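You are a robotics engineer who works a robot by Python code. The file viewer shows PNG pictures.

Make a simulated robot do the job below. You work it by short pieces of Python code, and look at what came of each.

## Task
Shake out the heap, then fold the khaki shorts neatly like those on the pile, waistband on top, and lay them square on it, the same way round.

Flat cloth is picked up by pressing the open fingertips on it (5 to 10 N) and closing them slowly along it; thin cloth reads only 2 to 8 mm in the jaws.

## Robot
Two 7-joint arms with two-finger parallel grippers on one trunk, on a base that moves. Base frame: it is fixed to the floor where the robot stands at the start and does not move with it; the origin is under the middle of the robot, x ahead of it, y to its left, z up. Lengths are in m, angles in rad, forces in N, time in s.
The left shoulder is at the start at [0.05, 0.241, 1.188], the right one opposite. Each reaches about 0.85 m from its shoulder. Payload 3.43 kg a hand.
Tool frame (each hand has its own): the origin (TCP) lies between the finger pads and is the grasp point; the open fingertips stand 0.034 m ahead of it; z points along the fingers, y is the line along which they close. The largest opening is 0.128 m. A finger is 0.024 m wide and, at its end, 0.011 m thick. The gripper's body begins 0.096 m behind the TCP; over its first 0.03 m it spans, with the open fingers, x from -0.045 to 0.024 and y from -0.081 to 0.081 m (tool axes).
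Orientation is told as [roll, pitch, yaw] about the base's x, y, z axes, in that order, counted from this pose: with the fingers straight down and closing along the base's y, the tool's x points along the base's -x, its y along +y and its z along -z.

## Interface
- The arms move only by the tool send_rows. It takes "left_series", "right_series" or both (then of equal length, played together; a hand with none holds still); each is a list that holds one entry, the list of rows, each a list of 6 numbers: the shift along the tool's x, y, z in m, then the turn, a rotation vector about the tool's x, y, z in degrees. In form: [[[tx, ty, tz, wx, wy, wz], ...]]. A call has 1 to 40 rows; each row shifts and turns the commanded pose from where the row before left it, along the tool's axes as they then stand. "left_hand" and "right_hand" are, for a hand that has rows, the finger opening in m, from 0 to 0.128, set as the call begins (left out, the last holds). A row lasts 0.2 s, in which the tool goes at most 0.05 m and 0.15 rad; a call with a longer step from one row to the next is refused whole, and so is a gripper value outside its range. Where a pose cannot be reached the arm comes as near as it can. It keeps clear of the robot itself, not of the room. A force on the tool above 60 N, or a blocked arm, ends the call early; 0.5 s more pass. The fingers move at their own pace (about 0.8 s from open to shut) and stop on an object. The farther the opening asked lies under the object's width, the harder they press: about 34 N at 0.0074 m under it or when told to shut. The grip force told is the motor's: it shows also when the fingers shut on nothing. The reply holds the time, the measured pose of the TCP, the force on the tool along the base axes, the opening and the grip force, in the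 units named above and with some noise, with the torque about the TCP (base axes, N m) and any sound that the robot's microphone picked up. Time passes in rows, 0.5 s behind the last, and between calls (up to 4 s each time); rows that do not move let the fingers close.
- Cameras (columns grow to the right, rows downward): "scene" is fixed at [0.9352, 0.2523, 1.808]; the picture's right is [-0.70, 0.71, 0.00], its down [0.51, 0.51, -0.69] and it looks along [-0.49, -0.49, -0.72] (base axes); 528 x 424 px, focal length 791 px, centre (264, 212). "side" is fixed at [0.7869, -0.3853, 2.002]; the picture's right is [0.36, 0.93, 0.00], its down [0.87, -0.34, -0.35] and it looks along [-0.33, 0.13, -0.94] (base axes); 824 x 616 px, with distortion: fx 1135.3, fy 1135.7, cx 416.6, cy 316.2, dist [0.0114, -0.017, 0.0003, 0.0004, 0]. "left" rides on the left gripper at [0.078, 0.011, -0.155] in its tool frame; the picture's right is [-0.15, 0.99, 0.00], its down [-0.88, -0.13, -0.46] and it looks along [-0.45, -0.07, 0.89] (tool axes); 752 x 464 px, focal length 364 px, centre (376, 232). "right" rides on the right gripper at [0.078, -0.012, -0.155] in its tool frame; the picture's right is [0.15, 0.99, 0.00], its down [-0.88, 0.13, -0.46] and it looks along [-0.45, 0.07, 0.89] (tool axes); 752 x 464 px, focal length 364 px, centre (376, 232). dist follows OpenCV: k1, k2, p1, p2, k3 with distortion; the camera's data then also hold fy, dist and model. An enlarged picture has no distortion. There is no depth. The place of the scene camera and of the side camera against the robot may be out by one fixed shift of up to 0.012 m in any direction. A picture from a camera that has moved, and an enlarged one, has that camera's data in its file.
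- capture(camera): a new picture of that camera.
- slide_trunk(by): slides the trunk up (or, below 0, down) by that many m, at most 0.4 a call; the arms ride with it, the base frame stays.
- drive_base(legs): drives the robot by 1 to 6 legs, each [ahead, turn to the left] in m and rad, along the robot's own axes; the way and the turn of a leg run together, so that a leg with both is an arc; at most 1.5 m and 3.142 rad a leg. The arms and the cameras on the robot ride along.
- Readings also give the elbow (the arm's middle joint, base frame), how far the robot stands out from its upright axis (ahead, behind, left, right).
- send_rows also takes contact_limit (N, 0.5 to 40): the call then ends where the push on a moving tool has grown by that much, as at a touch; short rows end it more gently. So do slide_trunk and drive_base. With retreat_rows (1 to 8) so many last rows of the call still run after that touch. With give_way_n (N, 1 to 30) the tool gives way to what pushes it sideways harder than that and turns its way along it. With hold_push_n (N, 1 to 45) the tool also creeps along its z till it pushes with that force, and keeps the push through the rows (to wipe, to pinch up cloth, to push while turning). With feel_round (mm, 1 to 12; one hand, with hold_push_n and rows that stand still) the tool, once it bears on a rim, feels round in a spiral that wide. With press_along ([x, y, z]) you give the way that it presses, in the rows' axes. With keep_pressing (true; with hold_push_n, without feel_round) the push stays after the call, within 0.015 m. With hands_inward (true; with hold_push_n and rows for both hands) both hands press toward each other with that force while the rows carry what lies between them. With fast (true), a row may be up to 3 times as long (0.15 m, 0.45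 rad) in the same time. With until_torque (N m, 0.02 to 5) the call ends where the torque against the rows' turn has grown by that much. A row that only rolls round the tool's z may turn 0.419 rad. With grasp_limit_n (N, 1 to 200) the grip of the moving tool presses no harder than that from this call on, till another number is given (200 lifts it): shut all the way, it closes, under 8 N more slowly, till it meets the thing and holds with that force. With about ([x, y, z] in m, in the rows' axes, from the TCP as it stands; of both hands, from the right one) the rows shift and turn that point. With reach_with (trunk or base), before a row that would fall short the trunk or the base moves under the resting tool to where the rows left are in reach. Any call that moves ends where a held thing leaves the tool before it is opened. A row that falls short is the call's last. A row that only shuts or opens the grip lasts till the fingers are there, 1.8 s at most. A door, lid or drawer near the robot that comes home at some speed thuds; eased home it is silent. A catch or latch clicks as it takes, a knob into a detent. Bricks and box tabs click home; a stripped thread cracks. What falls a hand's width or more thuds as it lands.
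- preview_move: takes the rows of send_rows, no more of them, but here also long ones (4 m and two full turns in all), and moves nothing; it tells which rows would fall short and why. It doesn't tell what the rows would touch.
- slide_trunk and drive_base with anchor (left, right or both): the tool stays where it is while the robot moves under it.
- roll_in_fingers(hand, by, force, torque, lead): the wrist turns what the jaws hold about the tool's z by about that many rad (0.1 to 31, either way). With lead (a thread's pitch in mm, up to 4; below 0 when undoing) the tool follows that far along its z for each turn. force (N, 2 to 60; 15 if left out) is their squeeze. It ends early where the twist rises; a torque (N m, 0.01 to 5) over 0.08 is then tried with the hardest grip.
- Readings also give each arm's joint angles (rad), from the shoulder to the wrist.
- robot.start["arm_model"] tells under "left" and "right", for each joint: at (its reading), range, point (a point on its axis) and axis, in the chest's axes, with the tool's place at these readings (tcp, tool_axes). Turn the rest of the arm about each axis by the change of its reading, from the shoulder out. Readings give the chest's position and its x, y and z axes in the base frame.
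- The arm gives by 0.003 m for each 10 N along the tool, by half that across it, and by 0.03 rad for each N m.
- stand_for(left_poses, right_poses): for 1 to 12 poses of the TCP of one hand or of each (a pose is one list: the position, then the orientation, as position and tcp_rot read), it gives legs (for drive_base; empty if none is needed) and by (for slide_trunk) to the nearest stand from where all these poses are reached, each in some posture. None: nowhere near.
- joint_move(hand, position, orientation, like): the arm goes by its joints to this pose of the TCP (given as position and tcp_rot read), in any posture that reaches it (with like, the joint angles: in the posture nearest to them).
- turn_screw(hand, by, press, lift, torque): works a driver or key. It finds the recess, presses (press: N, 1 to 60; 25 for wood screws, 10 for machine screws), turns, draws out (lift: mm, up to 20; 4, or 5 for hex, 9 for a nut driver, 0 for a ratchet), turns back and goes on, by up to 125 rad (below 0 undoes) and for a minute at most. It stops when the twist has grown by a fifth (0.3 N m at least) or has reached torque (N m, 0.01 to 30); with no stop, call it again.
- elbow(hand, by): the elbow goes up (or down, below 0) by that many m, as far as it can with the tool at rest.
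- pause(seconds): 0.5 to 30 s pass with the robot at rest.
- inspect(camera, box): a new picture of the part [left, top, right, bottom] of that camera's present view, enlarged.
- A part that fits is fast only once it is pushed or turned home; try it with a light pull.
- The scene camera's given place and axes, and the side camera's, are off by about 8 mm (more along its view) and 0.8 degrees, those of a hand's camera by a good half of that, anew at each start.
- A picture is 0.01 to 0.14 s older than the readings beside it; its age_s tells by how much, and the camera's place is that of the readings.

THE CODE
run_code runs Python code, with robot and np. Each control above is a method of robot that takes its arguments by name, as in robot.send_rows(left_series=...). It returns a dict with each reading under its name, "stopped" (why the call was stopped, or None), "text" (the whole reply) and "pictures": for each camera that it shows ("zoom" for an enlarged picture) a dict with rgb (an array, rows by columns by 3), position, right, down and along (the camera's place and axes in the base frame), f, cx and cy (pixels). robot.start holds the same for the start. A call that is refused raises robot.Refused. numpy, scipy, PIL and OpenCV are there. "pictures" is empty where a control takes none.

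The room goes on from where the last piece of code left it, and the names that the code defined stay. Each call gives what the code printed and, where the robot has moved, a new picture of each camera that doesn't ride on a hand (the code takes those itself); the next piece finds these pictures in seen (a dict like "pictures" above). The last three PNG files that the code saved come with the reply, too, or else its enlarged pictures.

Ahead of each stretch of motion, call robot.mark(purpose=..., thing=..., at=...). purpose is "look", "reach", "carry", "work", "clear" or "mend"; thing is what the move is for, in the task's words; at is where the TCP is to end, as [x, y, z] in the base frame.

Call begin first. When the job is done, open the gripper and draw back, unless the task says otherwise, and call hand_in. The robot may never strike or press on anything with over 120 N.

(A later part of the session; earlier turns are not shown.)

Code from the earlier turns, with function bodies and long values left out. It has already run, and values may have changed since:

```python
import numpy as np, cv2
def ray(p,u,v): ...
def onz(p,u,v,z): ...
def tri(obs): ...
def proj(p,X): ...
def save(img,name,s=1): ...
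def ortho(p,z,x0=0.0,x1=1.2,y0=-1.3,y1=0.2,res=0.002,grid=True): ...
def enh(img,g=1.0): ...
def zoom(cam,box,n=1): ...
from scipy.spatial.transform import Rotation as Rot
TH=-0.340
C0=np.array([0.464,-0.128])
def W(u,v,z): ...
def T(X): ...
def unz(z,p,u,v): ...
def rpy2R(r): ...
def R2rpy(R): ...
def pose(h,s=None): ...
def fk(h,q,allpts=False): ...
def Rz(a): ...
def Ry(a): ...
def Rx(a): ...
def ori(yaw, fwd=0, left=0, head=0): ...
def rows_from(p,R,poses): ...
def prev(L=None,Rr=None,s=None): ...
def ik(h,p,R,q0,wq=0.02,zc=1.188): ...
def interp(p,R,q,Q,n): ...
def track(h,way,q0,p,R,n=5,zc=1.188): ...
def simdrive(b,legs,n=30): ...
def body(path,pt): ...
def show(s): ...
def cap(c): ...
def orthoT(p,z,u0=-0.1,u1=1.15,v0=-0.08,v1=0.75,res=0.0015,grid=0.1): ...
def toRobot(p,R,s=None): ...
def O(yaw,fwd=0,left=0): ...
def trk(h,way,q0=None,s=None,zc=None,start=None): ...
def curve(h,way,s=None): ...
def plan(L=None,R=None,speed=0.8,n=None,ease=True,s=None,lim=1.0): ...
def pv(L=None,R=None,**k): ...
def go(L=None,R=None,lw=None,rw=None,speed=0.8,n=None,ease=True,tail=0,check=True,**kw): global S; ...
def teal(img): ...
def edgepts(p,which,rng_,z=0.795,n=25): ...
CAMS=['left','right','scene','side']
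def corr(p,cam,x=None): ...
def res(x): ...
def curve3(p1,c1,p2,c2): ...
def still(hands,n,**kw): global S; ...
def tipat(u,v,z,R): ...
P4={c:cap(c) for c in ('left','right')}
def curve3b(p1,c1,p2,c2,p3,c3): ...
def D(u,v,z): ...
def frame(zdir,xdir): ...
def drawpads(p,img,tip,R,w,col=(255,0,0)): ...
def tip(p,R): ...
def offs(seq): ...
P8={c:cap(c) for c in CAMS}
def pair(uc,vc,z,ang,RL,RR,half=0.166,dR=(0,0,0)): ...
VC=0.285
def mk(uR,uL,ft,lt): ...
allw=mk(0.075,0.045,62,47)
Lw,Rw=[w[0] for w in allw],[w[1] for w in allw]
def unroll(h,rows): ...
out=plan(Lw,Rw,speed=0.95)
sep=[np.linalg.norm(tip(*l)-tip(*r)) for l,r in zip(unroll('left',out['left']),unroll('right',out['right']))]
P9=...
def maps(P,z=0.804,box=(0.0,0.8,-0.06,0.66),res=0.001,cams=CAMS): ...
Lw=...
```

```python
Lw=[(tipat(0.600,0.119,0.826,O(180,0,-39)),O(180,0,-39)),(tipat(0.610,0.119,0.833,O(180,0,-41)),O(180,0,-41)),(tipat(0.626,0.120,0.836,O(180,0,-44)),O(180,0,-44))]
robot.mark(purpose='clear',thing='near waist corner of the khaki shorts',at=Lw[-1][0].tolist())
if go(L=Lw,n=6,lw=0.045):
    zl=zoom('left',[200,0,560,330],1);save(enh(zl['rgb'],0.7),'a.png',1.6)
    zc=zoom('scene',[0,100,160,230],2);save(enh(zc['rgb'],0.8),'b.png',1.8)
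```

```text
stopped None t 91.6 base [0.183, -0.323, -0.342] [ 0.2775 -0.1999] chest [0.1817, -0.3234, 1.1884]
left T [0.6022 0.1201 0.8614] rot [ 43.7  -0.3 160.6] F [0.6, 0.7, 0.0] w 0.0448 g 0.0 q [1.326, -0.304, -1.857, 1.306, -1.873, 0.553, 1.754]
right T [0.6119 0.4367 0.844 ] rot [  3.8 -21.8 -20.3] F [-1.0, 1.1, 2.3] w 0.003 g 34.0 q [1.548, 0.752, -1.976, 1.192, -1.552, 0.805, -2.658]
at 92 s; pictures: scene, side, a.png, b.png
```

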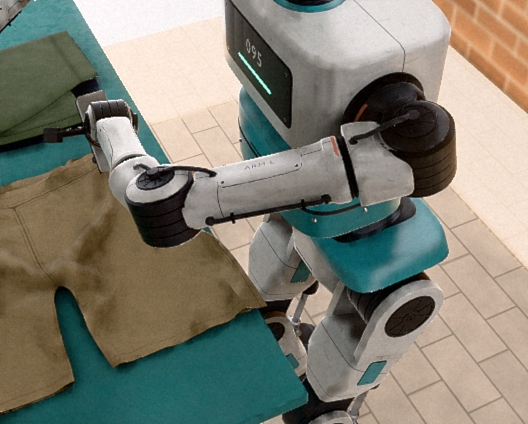

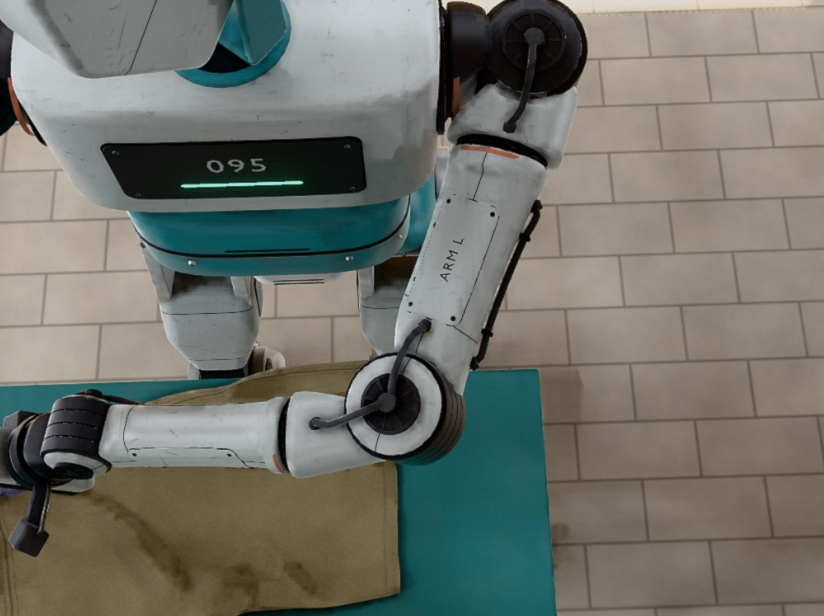

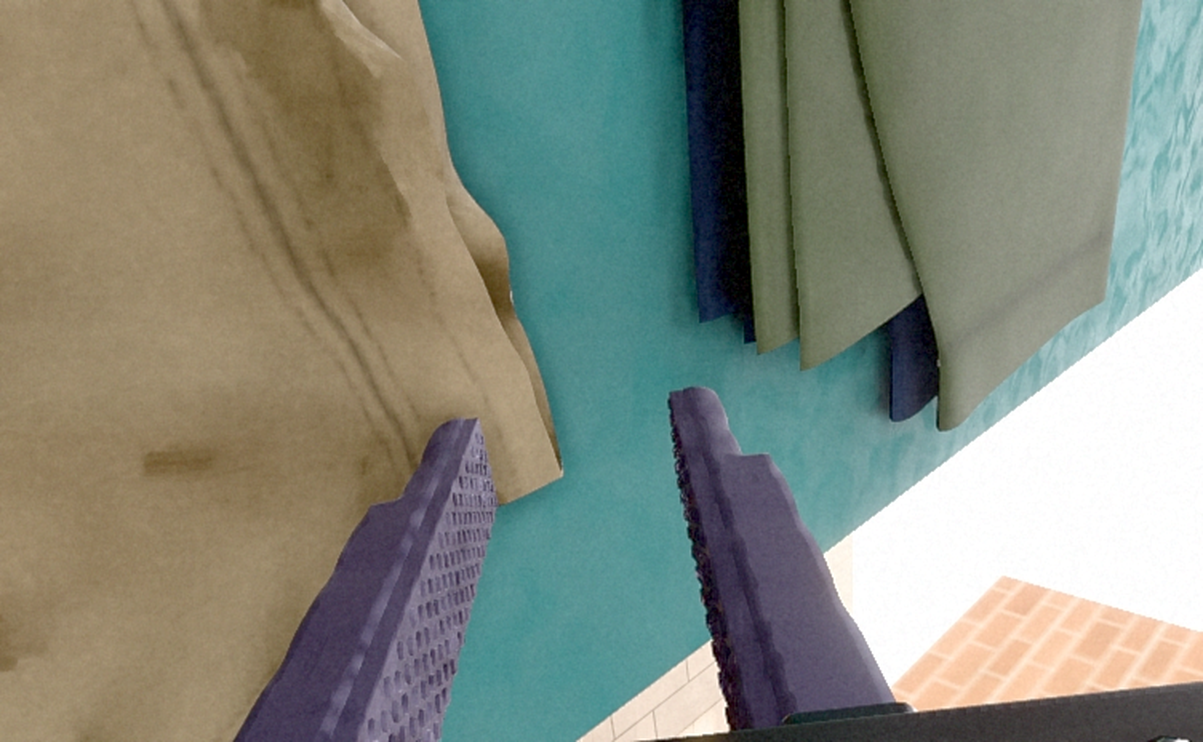

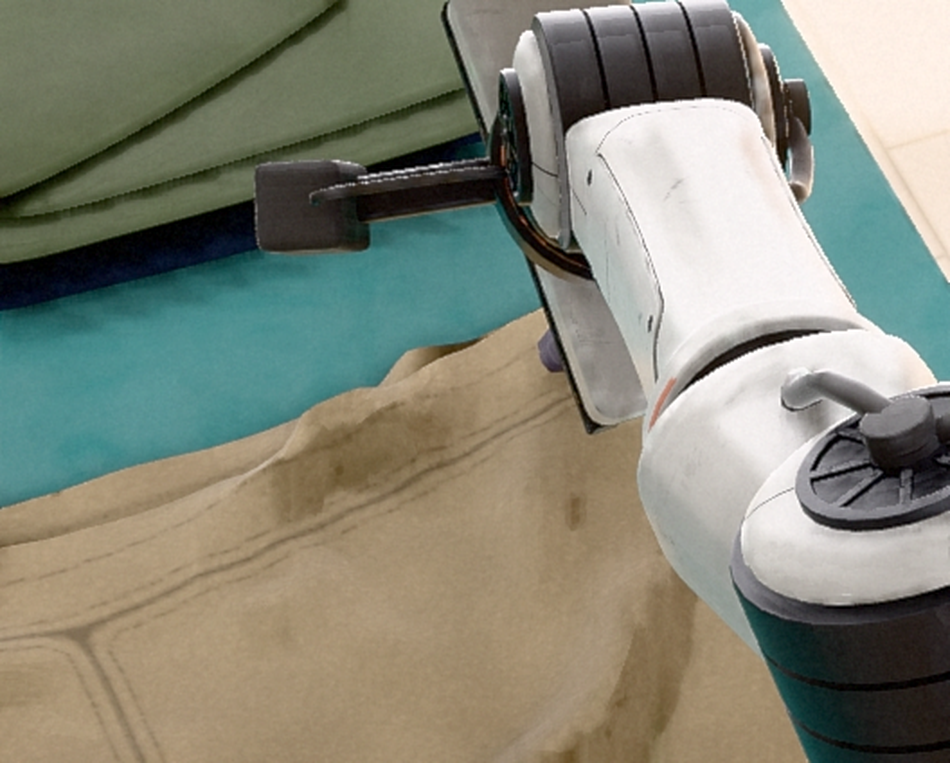

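```python
print('belly screw',T(tri([(corr(P4['left'],'left'),1045/1.5,163/1.5),(corr(P8['side'],'side'),349,259)])[0]),T(tri([(corr(P4['right'],'right'),141/1.5,250/1.5),(corr(P8['side'],'side'),272,262)])[0]))
im=P8['scene']['rgb'].copy();cp=corr(P8['scene'],'scene')
for v,col in ((-0.05,(255,0,0)),(-0.08,(255,255,0)),(-0.11,(0,255,0))):
    cv2.polylines(im,[proj(cp,np.array([W(0.08,v,0.79),W(0.48,v,0.79)])).astype(np.int32)],False,col,1)
save(im,'a.png',2)
def fake(u,v,zc=1.188,h=TH):
    b=W(u,v,0);return {'chest position':[b[0],b[1],zc],'chest axes':np.eye(3),'robot x, y, heading':[b[0],b[1],h]}
def tiltR(yaw,az,th):
    # fingers lean by th deg toward table azimuth az (deg from +u, counter-clockwise)
    a_,t=np.radians(az),np.tan(np.radians(th));return O(yaw,np.degrees(np.arctan(t*np.sin(a_))),np.degrees(np.arctan(-t*np.cos(a_))))
for vb in (-0.2,-0.16,-0.15):
  s_=fake(0.2775,vb)
  for yaw,az,th in ((135,45,30),(135,45,35),(135,45,42),(150,60,25),(150,60,32),(180,90,22)):
    R=tiltR(yaw,az,th);p,Rr_=toRobot(tipat(0.178,0.55,0.803,R),R,s_)
    q,e,er,pts=ik('left',p,Rr_,np.array([1.5,0.5,-1.8,0.9,-1.8,0.9,0]));print(vb,yaw,th,q.round(2),round(e,4))
  R=O(-90,-2,0);p,Rr_=toRobot(tipat(0.605,0.445,0.803,R),R,s_);q,e,er,pts=ik('right',p,Rr_,np.array([1.5,0.5,-1.8,0.9,-1.8,0.9,-1]));print('R',vb,q.round(2),round(e,4))
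```

```text
belly screw [ 0.1739 -0.0134  1.0828] [ 0.3183 -0.0703  0.9709]
-0.2 135 30 [ 1.31 -0.01 -1.41  0.14 -1.4   0.92 -0.8 ] 0.0097
-0.2 135 35 [ 1.28  0.02 -1.35  0.16 -1.35  0.86 -0.88] 0.0017
-0.2 135 42 [ 1.2   0.21 -1.34  0.49 -1.36  0.73 -0.79] 0.0001
-0.2 150 25 [ 1.33 -0.07 -1.51  0.14 -1.52  0.92 -0.38] 0.0085
-0.2 150 32 [ 1.31  0.13 -1.58  0.5  -1.56  0.77 -0.19] 0.0001
-0.2 180 22 [ 1.35 -0.16 -1.65  0.13 -1.69  0.96  0.36] 0.0132
R -0.2 [ 1.38  0.21 -1.6   0.14 -1.54  1.4  -1.64] 0.0062
-0.16 135 30 [ 1.3   0.27 -1.55  0.71 -1.49  0.86 -0.44] 0.0
-0.16 135 35 [ 1.27  0.35 -1.54  0.82 -1.49  0.75 -0.43] 0.0
-0.16 135 42 [ 1.21  0.43 -1.5   0.93 -1.48  0.62 -0.46] 0.0
-0.16 150 25 [ 1.36  0.21 -1.66  0.72 -1.61  0.89  0.01] 0.0
-0.16 150 32 [ 1.34  0.33 -1.7   0.93 -1.71  0.73  0.15] 0.0
-0.16 180 22 [ 1.39  0.06 -1.76  0.63 -1.76  1.    0.68] 0.0
R -0.16 [ 1.42  0.51 -1.72  0.75 -1.49  1.36 -1.34] 0.0
-0.15 135 30 [ 1.31  0.32 -1.58  0.81 -1.51  0.84 -0.37] 0.0
-0.15 135 35 [ 1.27  0.39 -1.57  0.91 -1.51  0.73 -0.36] 0.0
-0.15 135 42 [ 1.21  0.47 -1.54  1.   -1.5   0.59 -0.4 ] 0.0
-0.15 150 25 [ 1.37  0.25 -1.69  0.82 -1.64  0.88  0.08] 0.0
-0.15 150 32 [ 1.35  0.36 -1.72  1.01 -1.75  0.72  0.21] 0.0
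-0.15 180 22 [ 1.4   0.11 -1.77  0.75 -1.8   1.01  0.75] 0.0
R -0.15 [ 1.43  0.56 -1.74  0.85 -1.49  1.35 -1.29] 0.0
at 92 s; pictures: a.png
```

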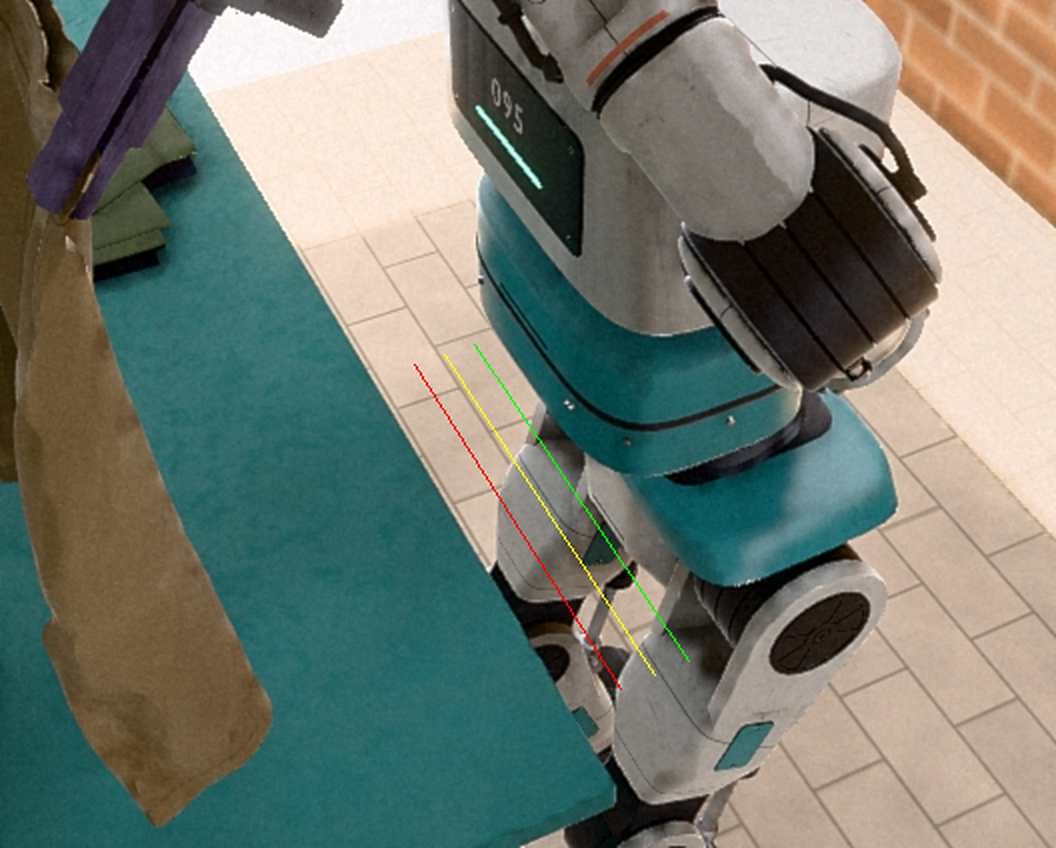

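```python
RH=tiltR(140,50,30);RW=O(-90,-2,0)
Lw=[(tipat(0.60,0.13,0.89,O(178,0,-42)),O(178,0,-42)),(tipat(0.42,0.26,0.97,O(165,10,-30)),O(165,10,-30)),(tipat(0.16,0.49,0.90,RH),RH)]
Rw=[(tipat(0.632,0.451,0.835,O(0,21,2)),O(0,21,2)),(tipat(0.63,0.43,0.90,O(-30,14,0)),O(-30,14,0)),(tipat(0.605,0.40,0.885,RW),RW)]
robot.mark(purpose='clear',thing='far waist corner of the khaki shorts',at=tipat(0.62,0.451,0.816,O(0,22,4)).tolist())
go(R=[(tipat(0.613,0.451,0.815,O(0,22,3)),O(0,22,3)),(tipat(0.622,0.451,0.816,O(0,22,3)),O(0,22,3))],n=4,rw=0.056)
robot.mark(purpose='reach',thing='far hem and waist corners of the khaki shorts',at=tipat(0.16,0.53,0.90,RH).tolist())
if go(L=Lw,R=Rw,lw=0.07,speed=0.9):
    S=robot.drive_base(legs=[[0.04,0.0]]);show(S)
    P10={c:cap(c) for c in CAMS}
    save(maps(P10),'a.png');save(P10['left']['rgb'],'l.png',1.3);save(P10['right']['rgb'],'r.png',1.3)
```

```text
stopped None t 93.0 base [0.183, -0.323, -0.342] [ 0.2775 -0.1999] chest [0.1818, -0.3235, 1.1883]
left T [0.6023 0.12   0.8612] rot [ 43.7  -0.3 160.6] F [0.2, 0.4, 0.1] w 0.0448 g 0.1 q [1.326, -0.304, -1.859, 1.306, -1.874, 0.552, 1.758]
right T [0.6243 0.4382 0.847 ] rot [  3.3 -22.1 -20.1] F [0.3, -1.1, 1.6] w 0.0559 g 0.1 q [1.55, 0.766, -1.969, 1.18, -1.545, 0.808, -2.691]
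stopped None t 97.0 base [0.183, -0.323, -0.342] [ 0.2775 -0.1999] chest [0.1817, -0.3236, 1.1883]
left T [0.1485 0.4762 0.9276] rot [  0.4  30.3 120.7] F [-0.6, 0.0, 1.3] w 0.0699 g 0.0 q [1.532, 0.482, -1.703, 1.107, -1.48, 0.895, -0.091]
right T [0.6049 0.4013 0.9192] rot [  -2.1    0.  -109.6] F [-0.8, -1.0, -0.5] w 0.0559 g 0.0 q [1.679, 0.55, -1.976, 0.88, -1.262, 1.401, -1.293]
stopped None t 98.3 base [0.2176, -0.3335, -0.349] [ 0.2759 -0.1638] chest [0.2192, -0.3369, 1.1883]
left T [0.1483 0.5164 0.928 ] rot [  0.4  30.3 120.7] F [-1.2, -0.1, 1.0] w 0.0699 g 0.0 q [1.534, 0.482, -1.703, 1.107, -1.48, 0.895, -0.091]
right T [0.6049 0.4412 0.9194] rot [  -2.     0.  -109.6] F [-0.2, -0.4, -1.1] w 0.0559 g 0.1 q [1.679, 0.55, -1.976, 0.88, -1.262, 1.4, -1.295]
at 98 s; pictures: scene, side, a.png, l.png, r.png
```

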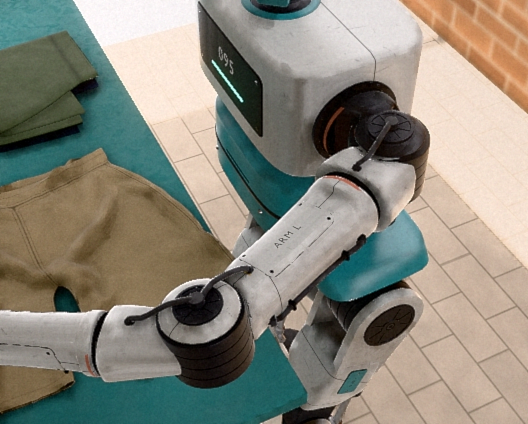

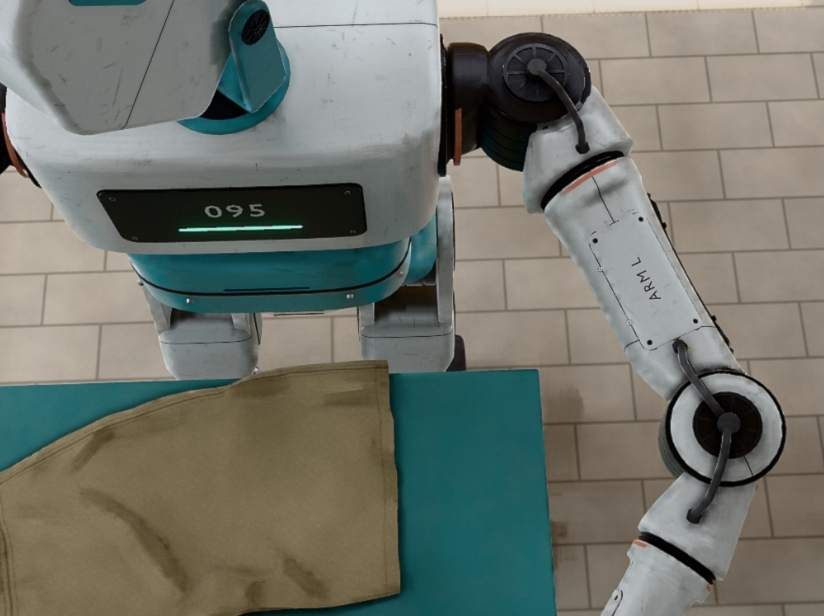

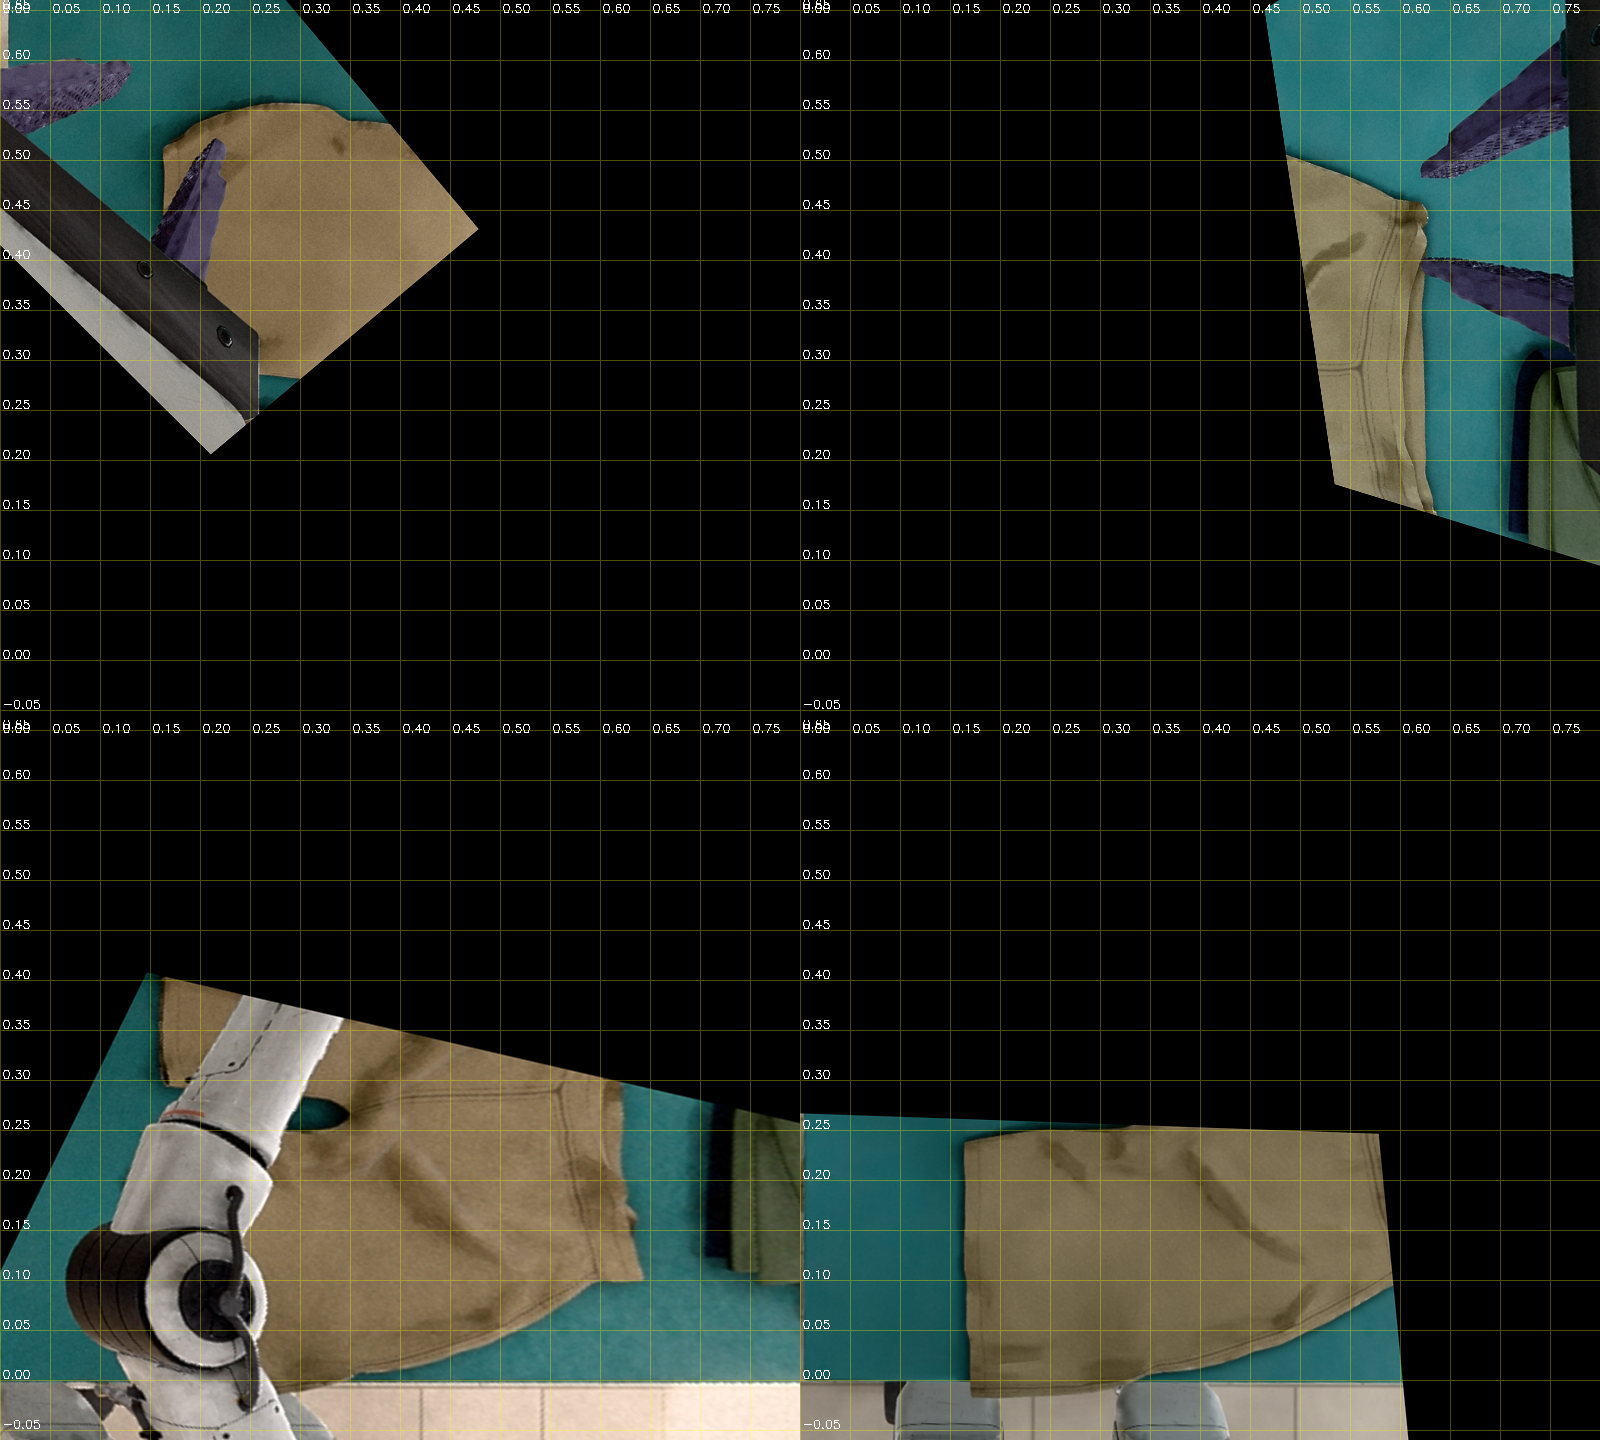

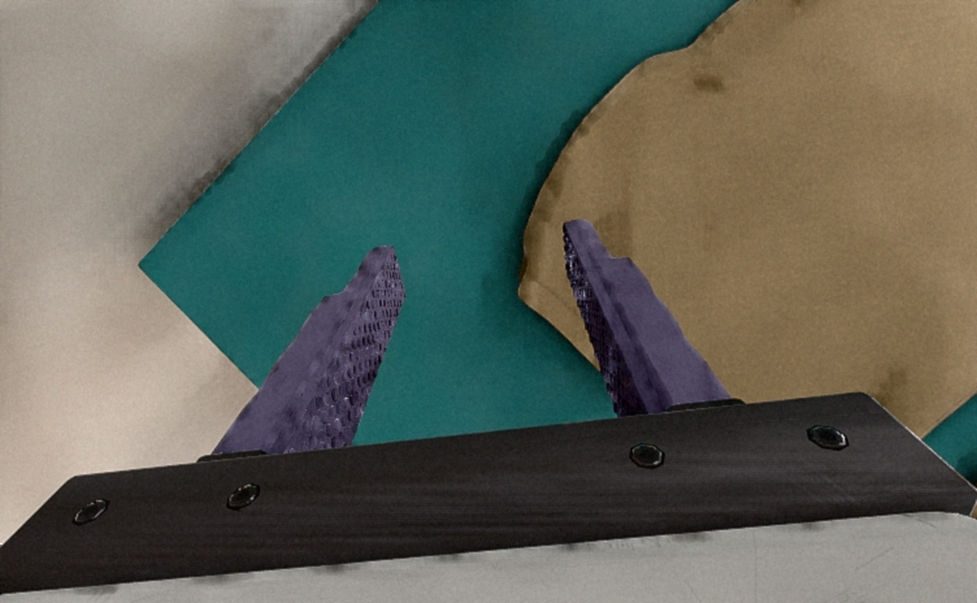

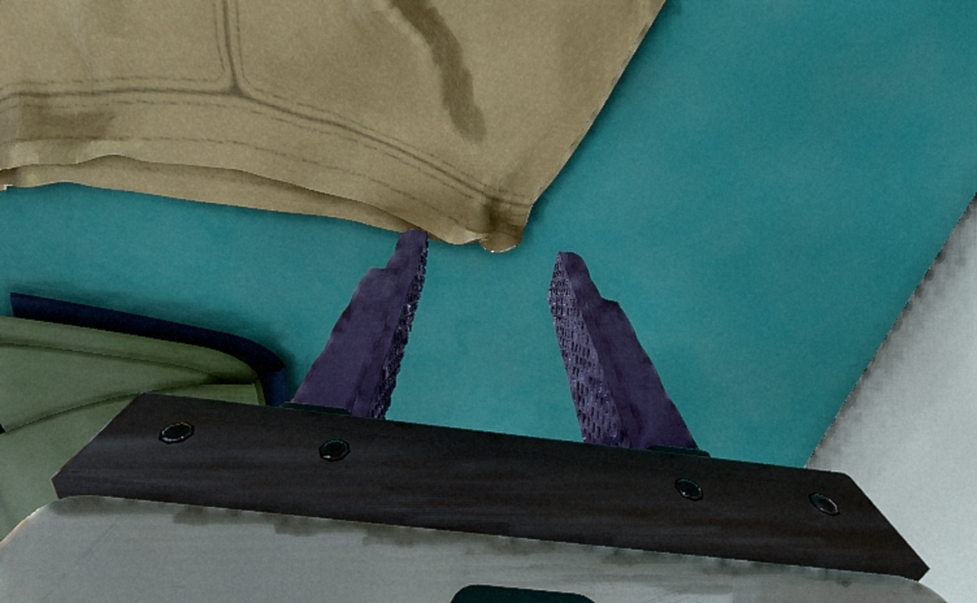

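```python
zl=zoom('left',[350,20,590,290],3);save(enh(zl['rgb'],0.9),'a.png',2)
zr=zoom('right',[300,90,480,220],3);save(enh(zr['rgb'],0.9),'b.png',2)
```

```text
at 98 s; pictures: a.png, b.png
```

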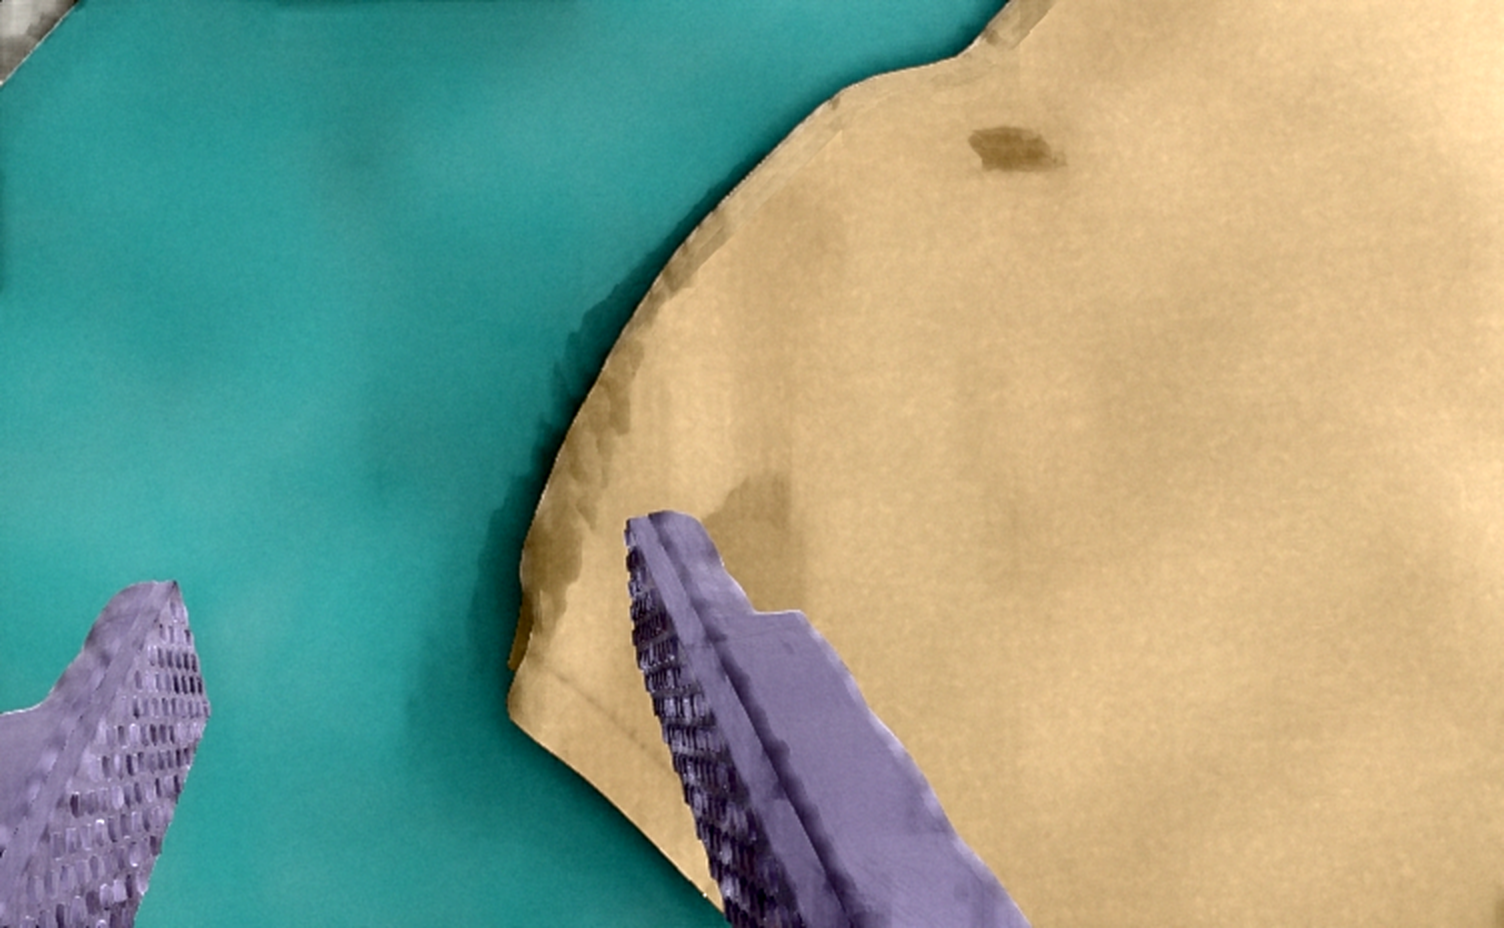

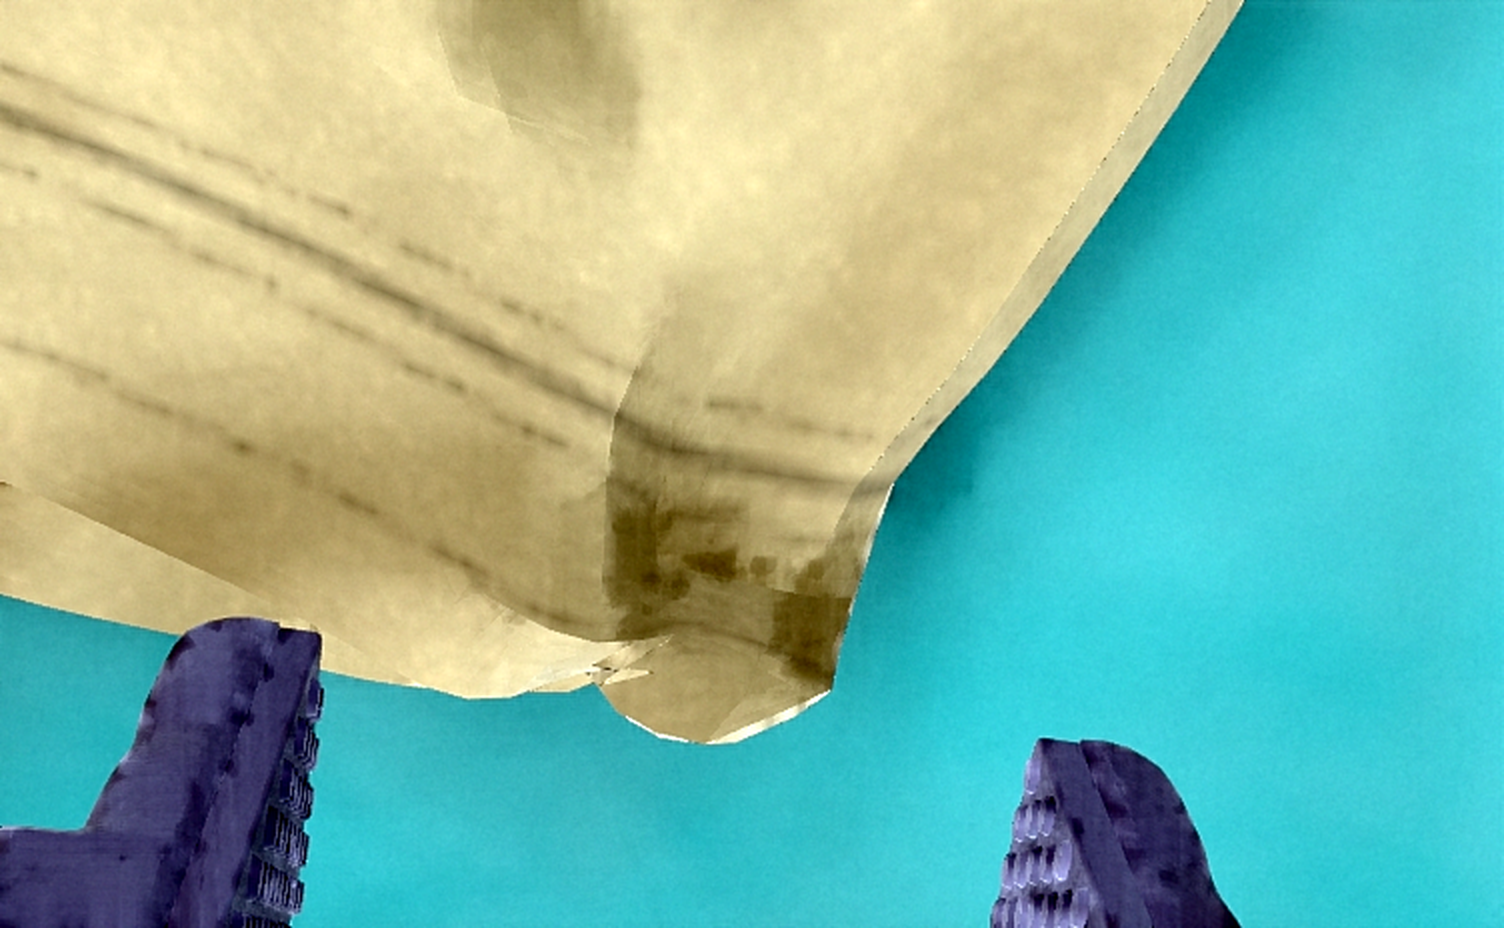

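```python
cl,cr=corr(zl,'left'),corr(zr,'right')
for z in (0.805,0.82): print(z,[T(onz(cl,u/2,v/2,z))[:2].round(3).tolist() for u,v in ((510,715),(520,570),(560,450),(620,335),(690,235),(780,145),(860,85),(960,55))])
print([T(onz(cr,u/2,v/2,0.805))[:2].round(3).tolist() for u,v in ((830,690),(860,580),(892,485),(960,400),(1100,210),(1240,0))])
def rollx(R,deg): return R@Rx(deg)
RH=tiltR(132,42,35)
cdir=RH[:,1]*np.sign(RH[:,1]@D(-0.67,0.74,0))
for sg in (2.5,-2.5):
    R_=rollx(RH,sg);y=R_[:,1]*np.sign(R_[:,1]@cdir)
    if y[2]<0: RHp=R_
print(T(np.r_[C0,0]+cdir),RHp[:,1],RHp[:,2])
def corners(tp,R,w): return np.array([T(tp+R@np.array([sx*0.012,sy*w/2,0])) for sy in (-1,1) for sx in (-1,1)])
tH=W(0.238,0.546,0.8125);tW=W(0.586,0.451,0.806)
print(corners(tH,RHp,0.054));print(corners(tW,O(-90,-2.5,0),0.056))
RWp=O(-90,-2.5,0)
Lw=[(tH+D(-0.02,-0.005,0.045)-0.034*RHp[:,2],RHp),(tH+D(0,0,0.018)-0.034*RHp[:,2],RHp)]
Rw=[(tW+D(0.005,0,0.045)-0.034*RWp[:,2],RWp),(tW+D(0,0,0.018)-0.034*RWp[:,2],RWp)]
trk('left',Lw+[(tH-0.034*RHp[:,2],RHp)]);trk('right',Rw+[(tW-0.034*RWp[:,2],RWp)])
```

```text
0.805 [[0.163, 0.512], [0.19, 0.533], [0.217, 0.545], [0.246, 0.553], [0.275, 0.557], [0.304, 0.556], [0.327, 0.552], [0.347, 0.539]]
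0.82 [[0.162, 0.511], [0.188, 0.531], [0.213, 0.543], [0.241, 0.551], [0.268, 0.554], [0.296, 0.553], [0.318, 0.549], [0.337, 0.537]]
[[0.619, 0.459], [0.606, 0.46], [0.595, 0.461], [0.585, 0.466], [0.564, 0.476], [0.542, 0.485]]
[-0.6691  0.7431  0.    ] [-0.9325 -0.3595  0.0357] [ 0.1792 -0.546  -0.8184]
[[0.2131 0.5599 0.8047]
 [0.2278 0.5731 0.8184]
 [0.2482 0.5189 0.8066]
 [0.2629 0.5321 0.8203]]
[[0.598  0.423  0.8072]
 [0.574  0.423  0.8072]
 [0.598  0.479  0.8048]
 [0.574  0.479  0.8048]]
left [0.6895 0.0823 0.8853] q [ 1.39  0.34 -1.61  0.88 -1.37  0.83 -0.42] err 0.000 0.00 elb [0.34 0.33 1.13] wr [0.61 0.19 1.08]
left [0.6947 0.0623 0.8583] q [ 1.34  0.25 -1.6   0.75 -1.36  0.8  -0.47] err 0.000 0.00 elb [0.35 0.3  1.12] wr [0.61 0.17 1.05]
left [0.6947 0.0623 0.8403] q [ 1.31  0.22 -1.59  0.7  -1.35  0.78 -0.51] err 0.000 0.00 elb [0.35 0.29 1.11] wr [0.61 0.17 1.03]
right [ 0.6164 -0.3069  0.885 ] q [ 1.59  0.45 -1.97  0.73 -1.25  1.37 -1.34] err 0.000 0.00 elb [ 0.34 -0.36  1.19] wr [ 0.63 -0.31  1.12]
right [ 0.6163 -0.3019  0.858 ] q [ 1.54  0.42 -1.97  0.69 -1.25  1.33 -1.35] err 0.000 0.00 elb [ 0.34 -0.35  1.17] wr [ 0.63 -0.3   1.09]
right [ 0.6163 -0.3019  0.84  ] q [ 1.5   0.4  -1.97  0.65 -1.25  1.31 -1.37] err 0.000 0.00 elb [ 0.34 -0.35  1.16] wr [ 0.63 -0.3   1.08]
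at 98 s; pictures: none, as the robot has not moved
```

```python
Lw2=[Lw[0],(tH+D(0,0,0.002)-0.034*RHp[:,2],RHp)];Rw2=[Rw[0],(tW+D(0,0,0.001)-0.034*RWp[:,2],RWp)]
robot.mark(purpose='reach',thing='far side seam of the khaki shorts, at hem and waistband',at=Lw2[-1][0].tolist())
if go(L=Lw2,R=Rw2,lw=0.055,n=7):
    still(['left','right'],5,hold_push_n=7,keep_pressing=True)
    for h,w in (('left',0.055),('right',0.056)):
        p,R=pose(h);print(corners(tip(p,R),R,w))
    zl=zoom('left',[230,60,530,290],1);save(enh(zl['rgb'],0.9),'a.png',1.6)
    zr=zoom('right',[230,60,530,290],1);save(enh(zr['rgb'],0.9),'b.png',1.6)
```

```text
stopped None t 100.2 base [0.2178, -0.3336, -0.349] [ 0.2759 -0.1635] chest [0.2198, -0.3371, 1.1883]
left T [0.2223 0.534  0.8416] rot [  2.7  35.  112.7] F [-1.2, -0.2, 1.8] w 0.0547 g 0.0 q [1.307, 0.216, -1.583, 0.7, -1.354, 0.787, -0.517]
right T [0.5861 0.4526 0.8407] rot [  -2.6    0.2 -109.6] F [0.7, -0.5, 1.3] w 0.0559 g 0.1 q [1.501, 0.417, -1.958, 0.668, -1.262, 1.311, -1.36]
stopped None t 101.5 base [0.2178, -0.3336, -0.349] [ 0.2759 -0.1635] chest [0.2194, -0.3368, 1.1884]
left T [0.2252 0.5363 0.8377] rot [  2.6  35.1 112.6] F [-1.3, 0.5, 1.5] w 0.0547 g 0.1 q [1.299, 0.188, -1.574, 0.653, -1.346, 0.789, -0.545]
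right T [0.5864 0.4527 0.8359] rot [  -2.6    0.2 -109.6] F [-0.6, -0.7, 5.9] w 0.0559 g 0.1 q [1.489, 0.408, -1.957, 0.648, -1.262, 1.306, -1.368]
[[0.2156 0.5626 0.802 ]
 [0.2302 0.5757 0.8158]
 [0.2514 0.5208 0.804 ]
 [0.2659 0.534  0.8178]]
[[0.5982 0.4231 0.8032]
 [0.5742 0.4232 0.8032]
 [0.5984 0.4791 0.8006]
 [0.5744 0.4791 0.8007]]
at 102 s; pictures: scene, side, a.png, b.png
```

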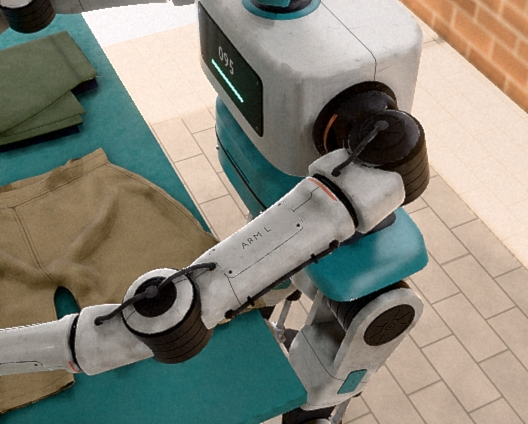

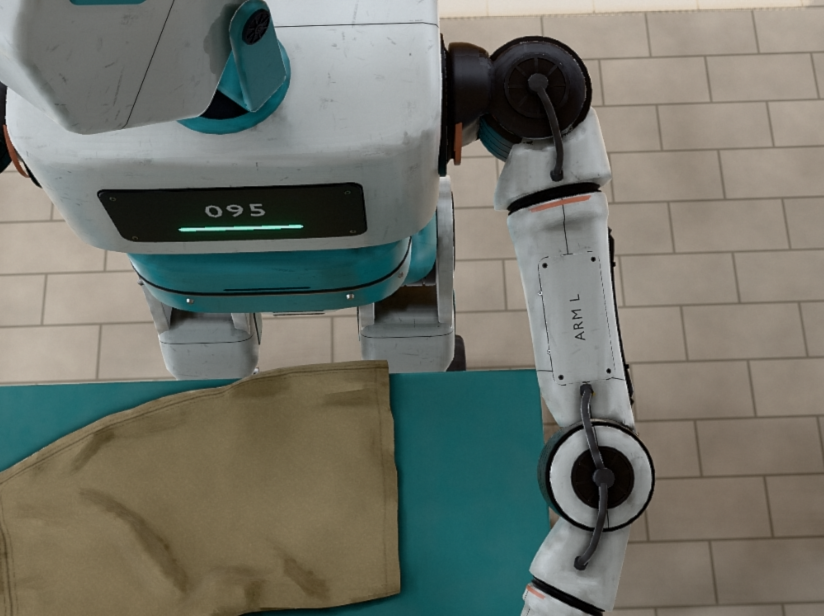

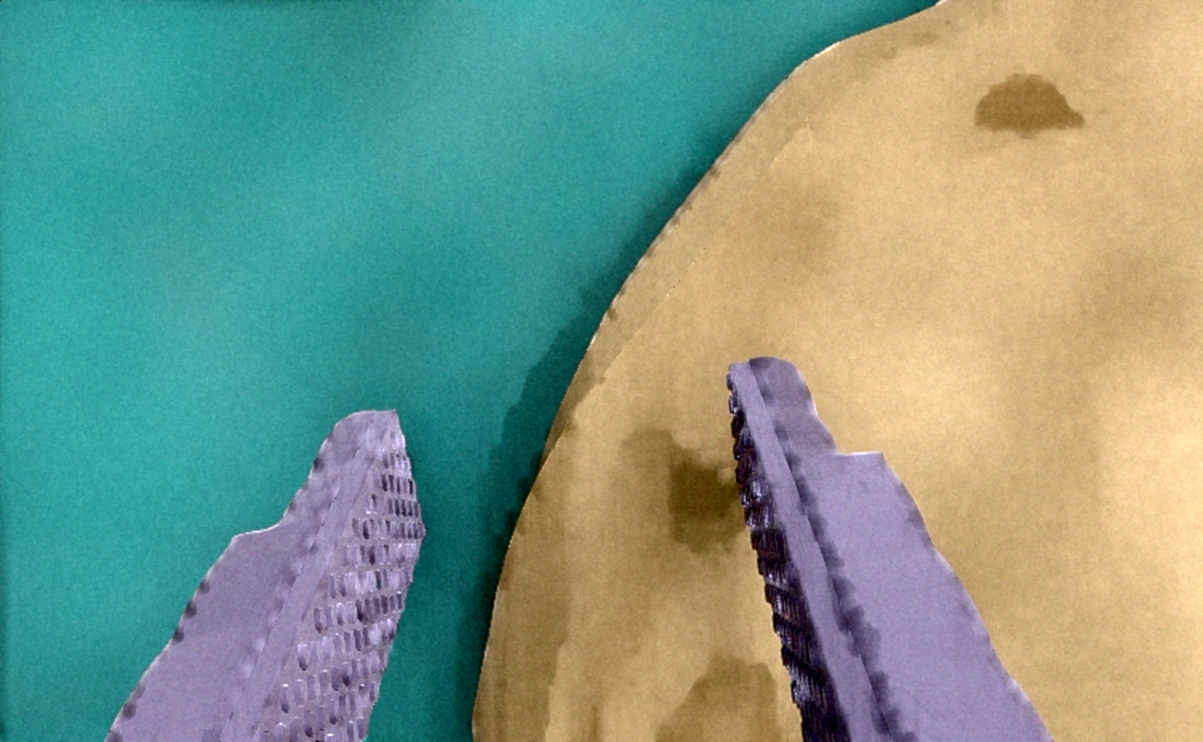

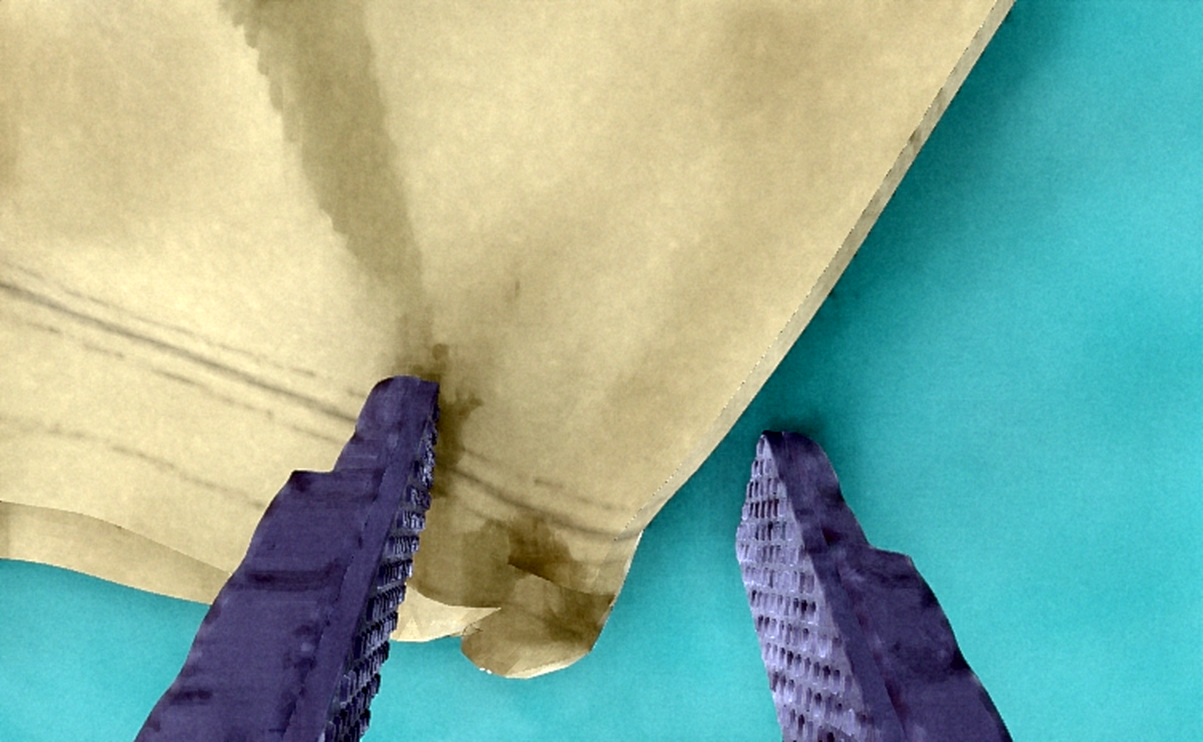

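```python
still(['left'],5,hold_push_n=7,keep_pressing=True)
p,R=pose('left');print(corners(tip(p,R),R,0.055))
if S['left_contact_force'][2]>4:
    still(['left'],7,hold_push_n=7,left_hand=0.0,grasp_limit_n=20)
    still(['right'],7,hold_push_n=7,right_hand=0.0,grasp_limit_n=20)
zl=zoom('left',[230,60,530,290],1);save(enh(zl['rgb'],0.9),'a.png',1.6)
zr=zoom('right',[230,60,530,290],1);save(enh(zr['rgb'],0.9),'b.png',1.6)
```

```text
stopped None t 102.7 base [0.2178, -0.3336, -0.349] [ 0.2759 -0.1635] chest [0.2186, -0.3363, 1.1884]
left T [0.2261 0.5371 0.836 ] rot [  2.7  35.1 112.7] F [-2.7, 3.5, 6.2] w 0.0547 g 0.1 q [1.293, 0.175, -1.567, 0.627, -1.339, 0.791, -0.562]
right T [0.5863 0.4525 0.8358] rot [  -2.5    0.1 -109.6] F [-0.4, -0.9, 6.7] w 0.0559 g 0.1 q [1.487, 0.405, -1.957, 0.642, -1.262, 1.306, -1.37]
[[0.2165 0.5633 0.8003]
 [0.2311 0.5764 0.8141]
 [0.2523 0.5216 0.8024]
 [0.2669 0.5347 0.8162]]
stopped None t 106.3 base [0.2178, -0.3336, -0.349] [ 0.2759 -0.1635] chest [0.2183, -0.3365, 1.1883]
left T [0.2311 0.5378 0.8388] rot [  2.9  35.5 112.6] F [-2.8, -1.4, 9.5] w 0.0034 g 20.7 q [1.295, 0.162, -1.56, 0.611, -1.332, 0.794, -0.574]
right T [0.5863 0.4524 0.8358] rot [  -2.5    0.2 -109.7] F [0.2, -1.1, 6.4] w 0.0555 g 0.0 q [1.487, 0.405, -1.957, 0.642, -1.262, 1.306, -1.368]
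stopped None t 110.1 base [0.2178, -0.3336, -0.349] [ 0.2759 -0.1635] chest [0.2183, -0.3365, 1.1883]
left T [0.2311 0.5378 0.8388] rot [  2.9  35.5 112.5] F [-2.7, -1.5, 9.2] w 0.0034 g 20.4 q [1.295, 0.162, -1.56, 0.611, -1.332, 0.794, -0.574]
right T [0.5848 0.4522 0.8368] rot [  -2.5    0.  -109.6] F [0.4, 0.4, 6.7] w 0.0042 g 20.9 q [1.491, 0.407, -1.957, 0.654, -1.267, 1.306, -1.36]
at 110 s; pictures: scene, side, a.png, b.png
```

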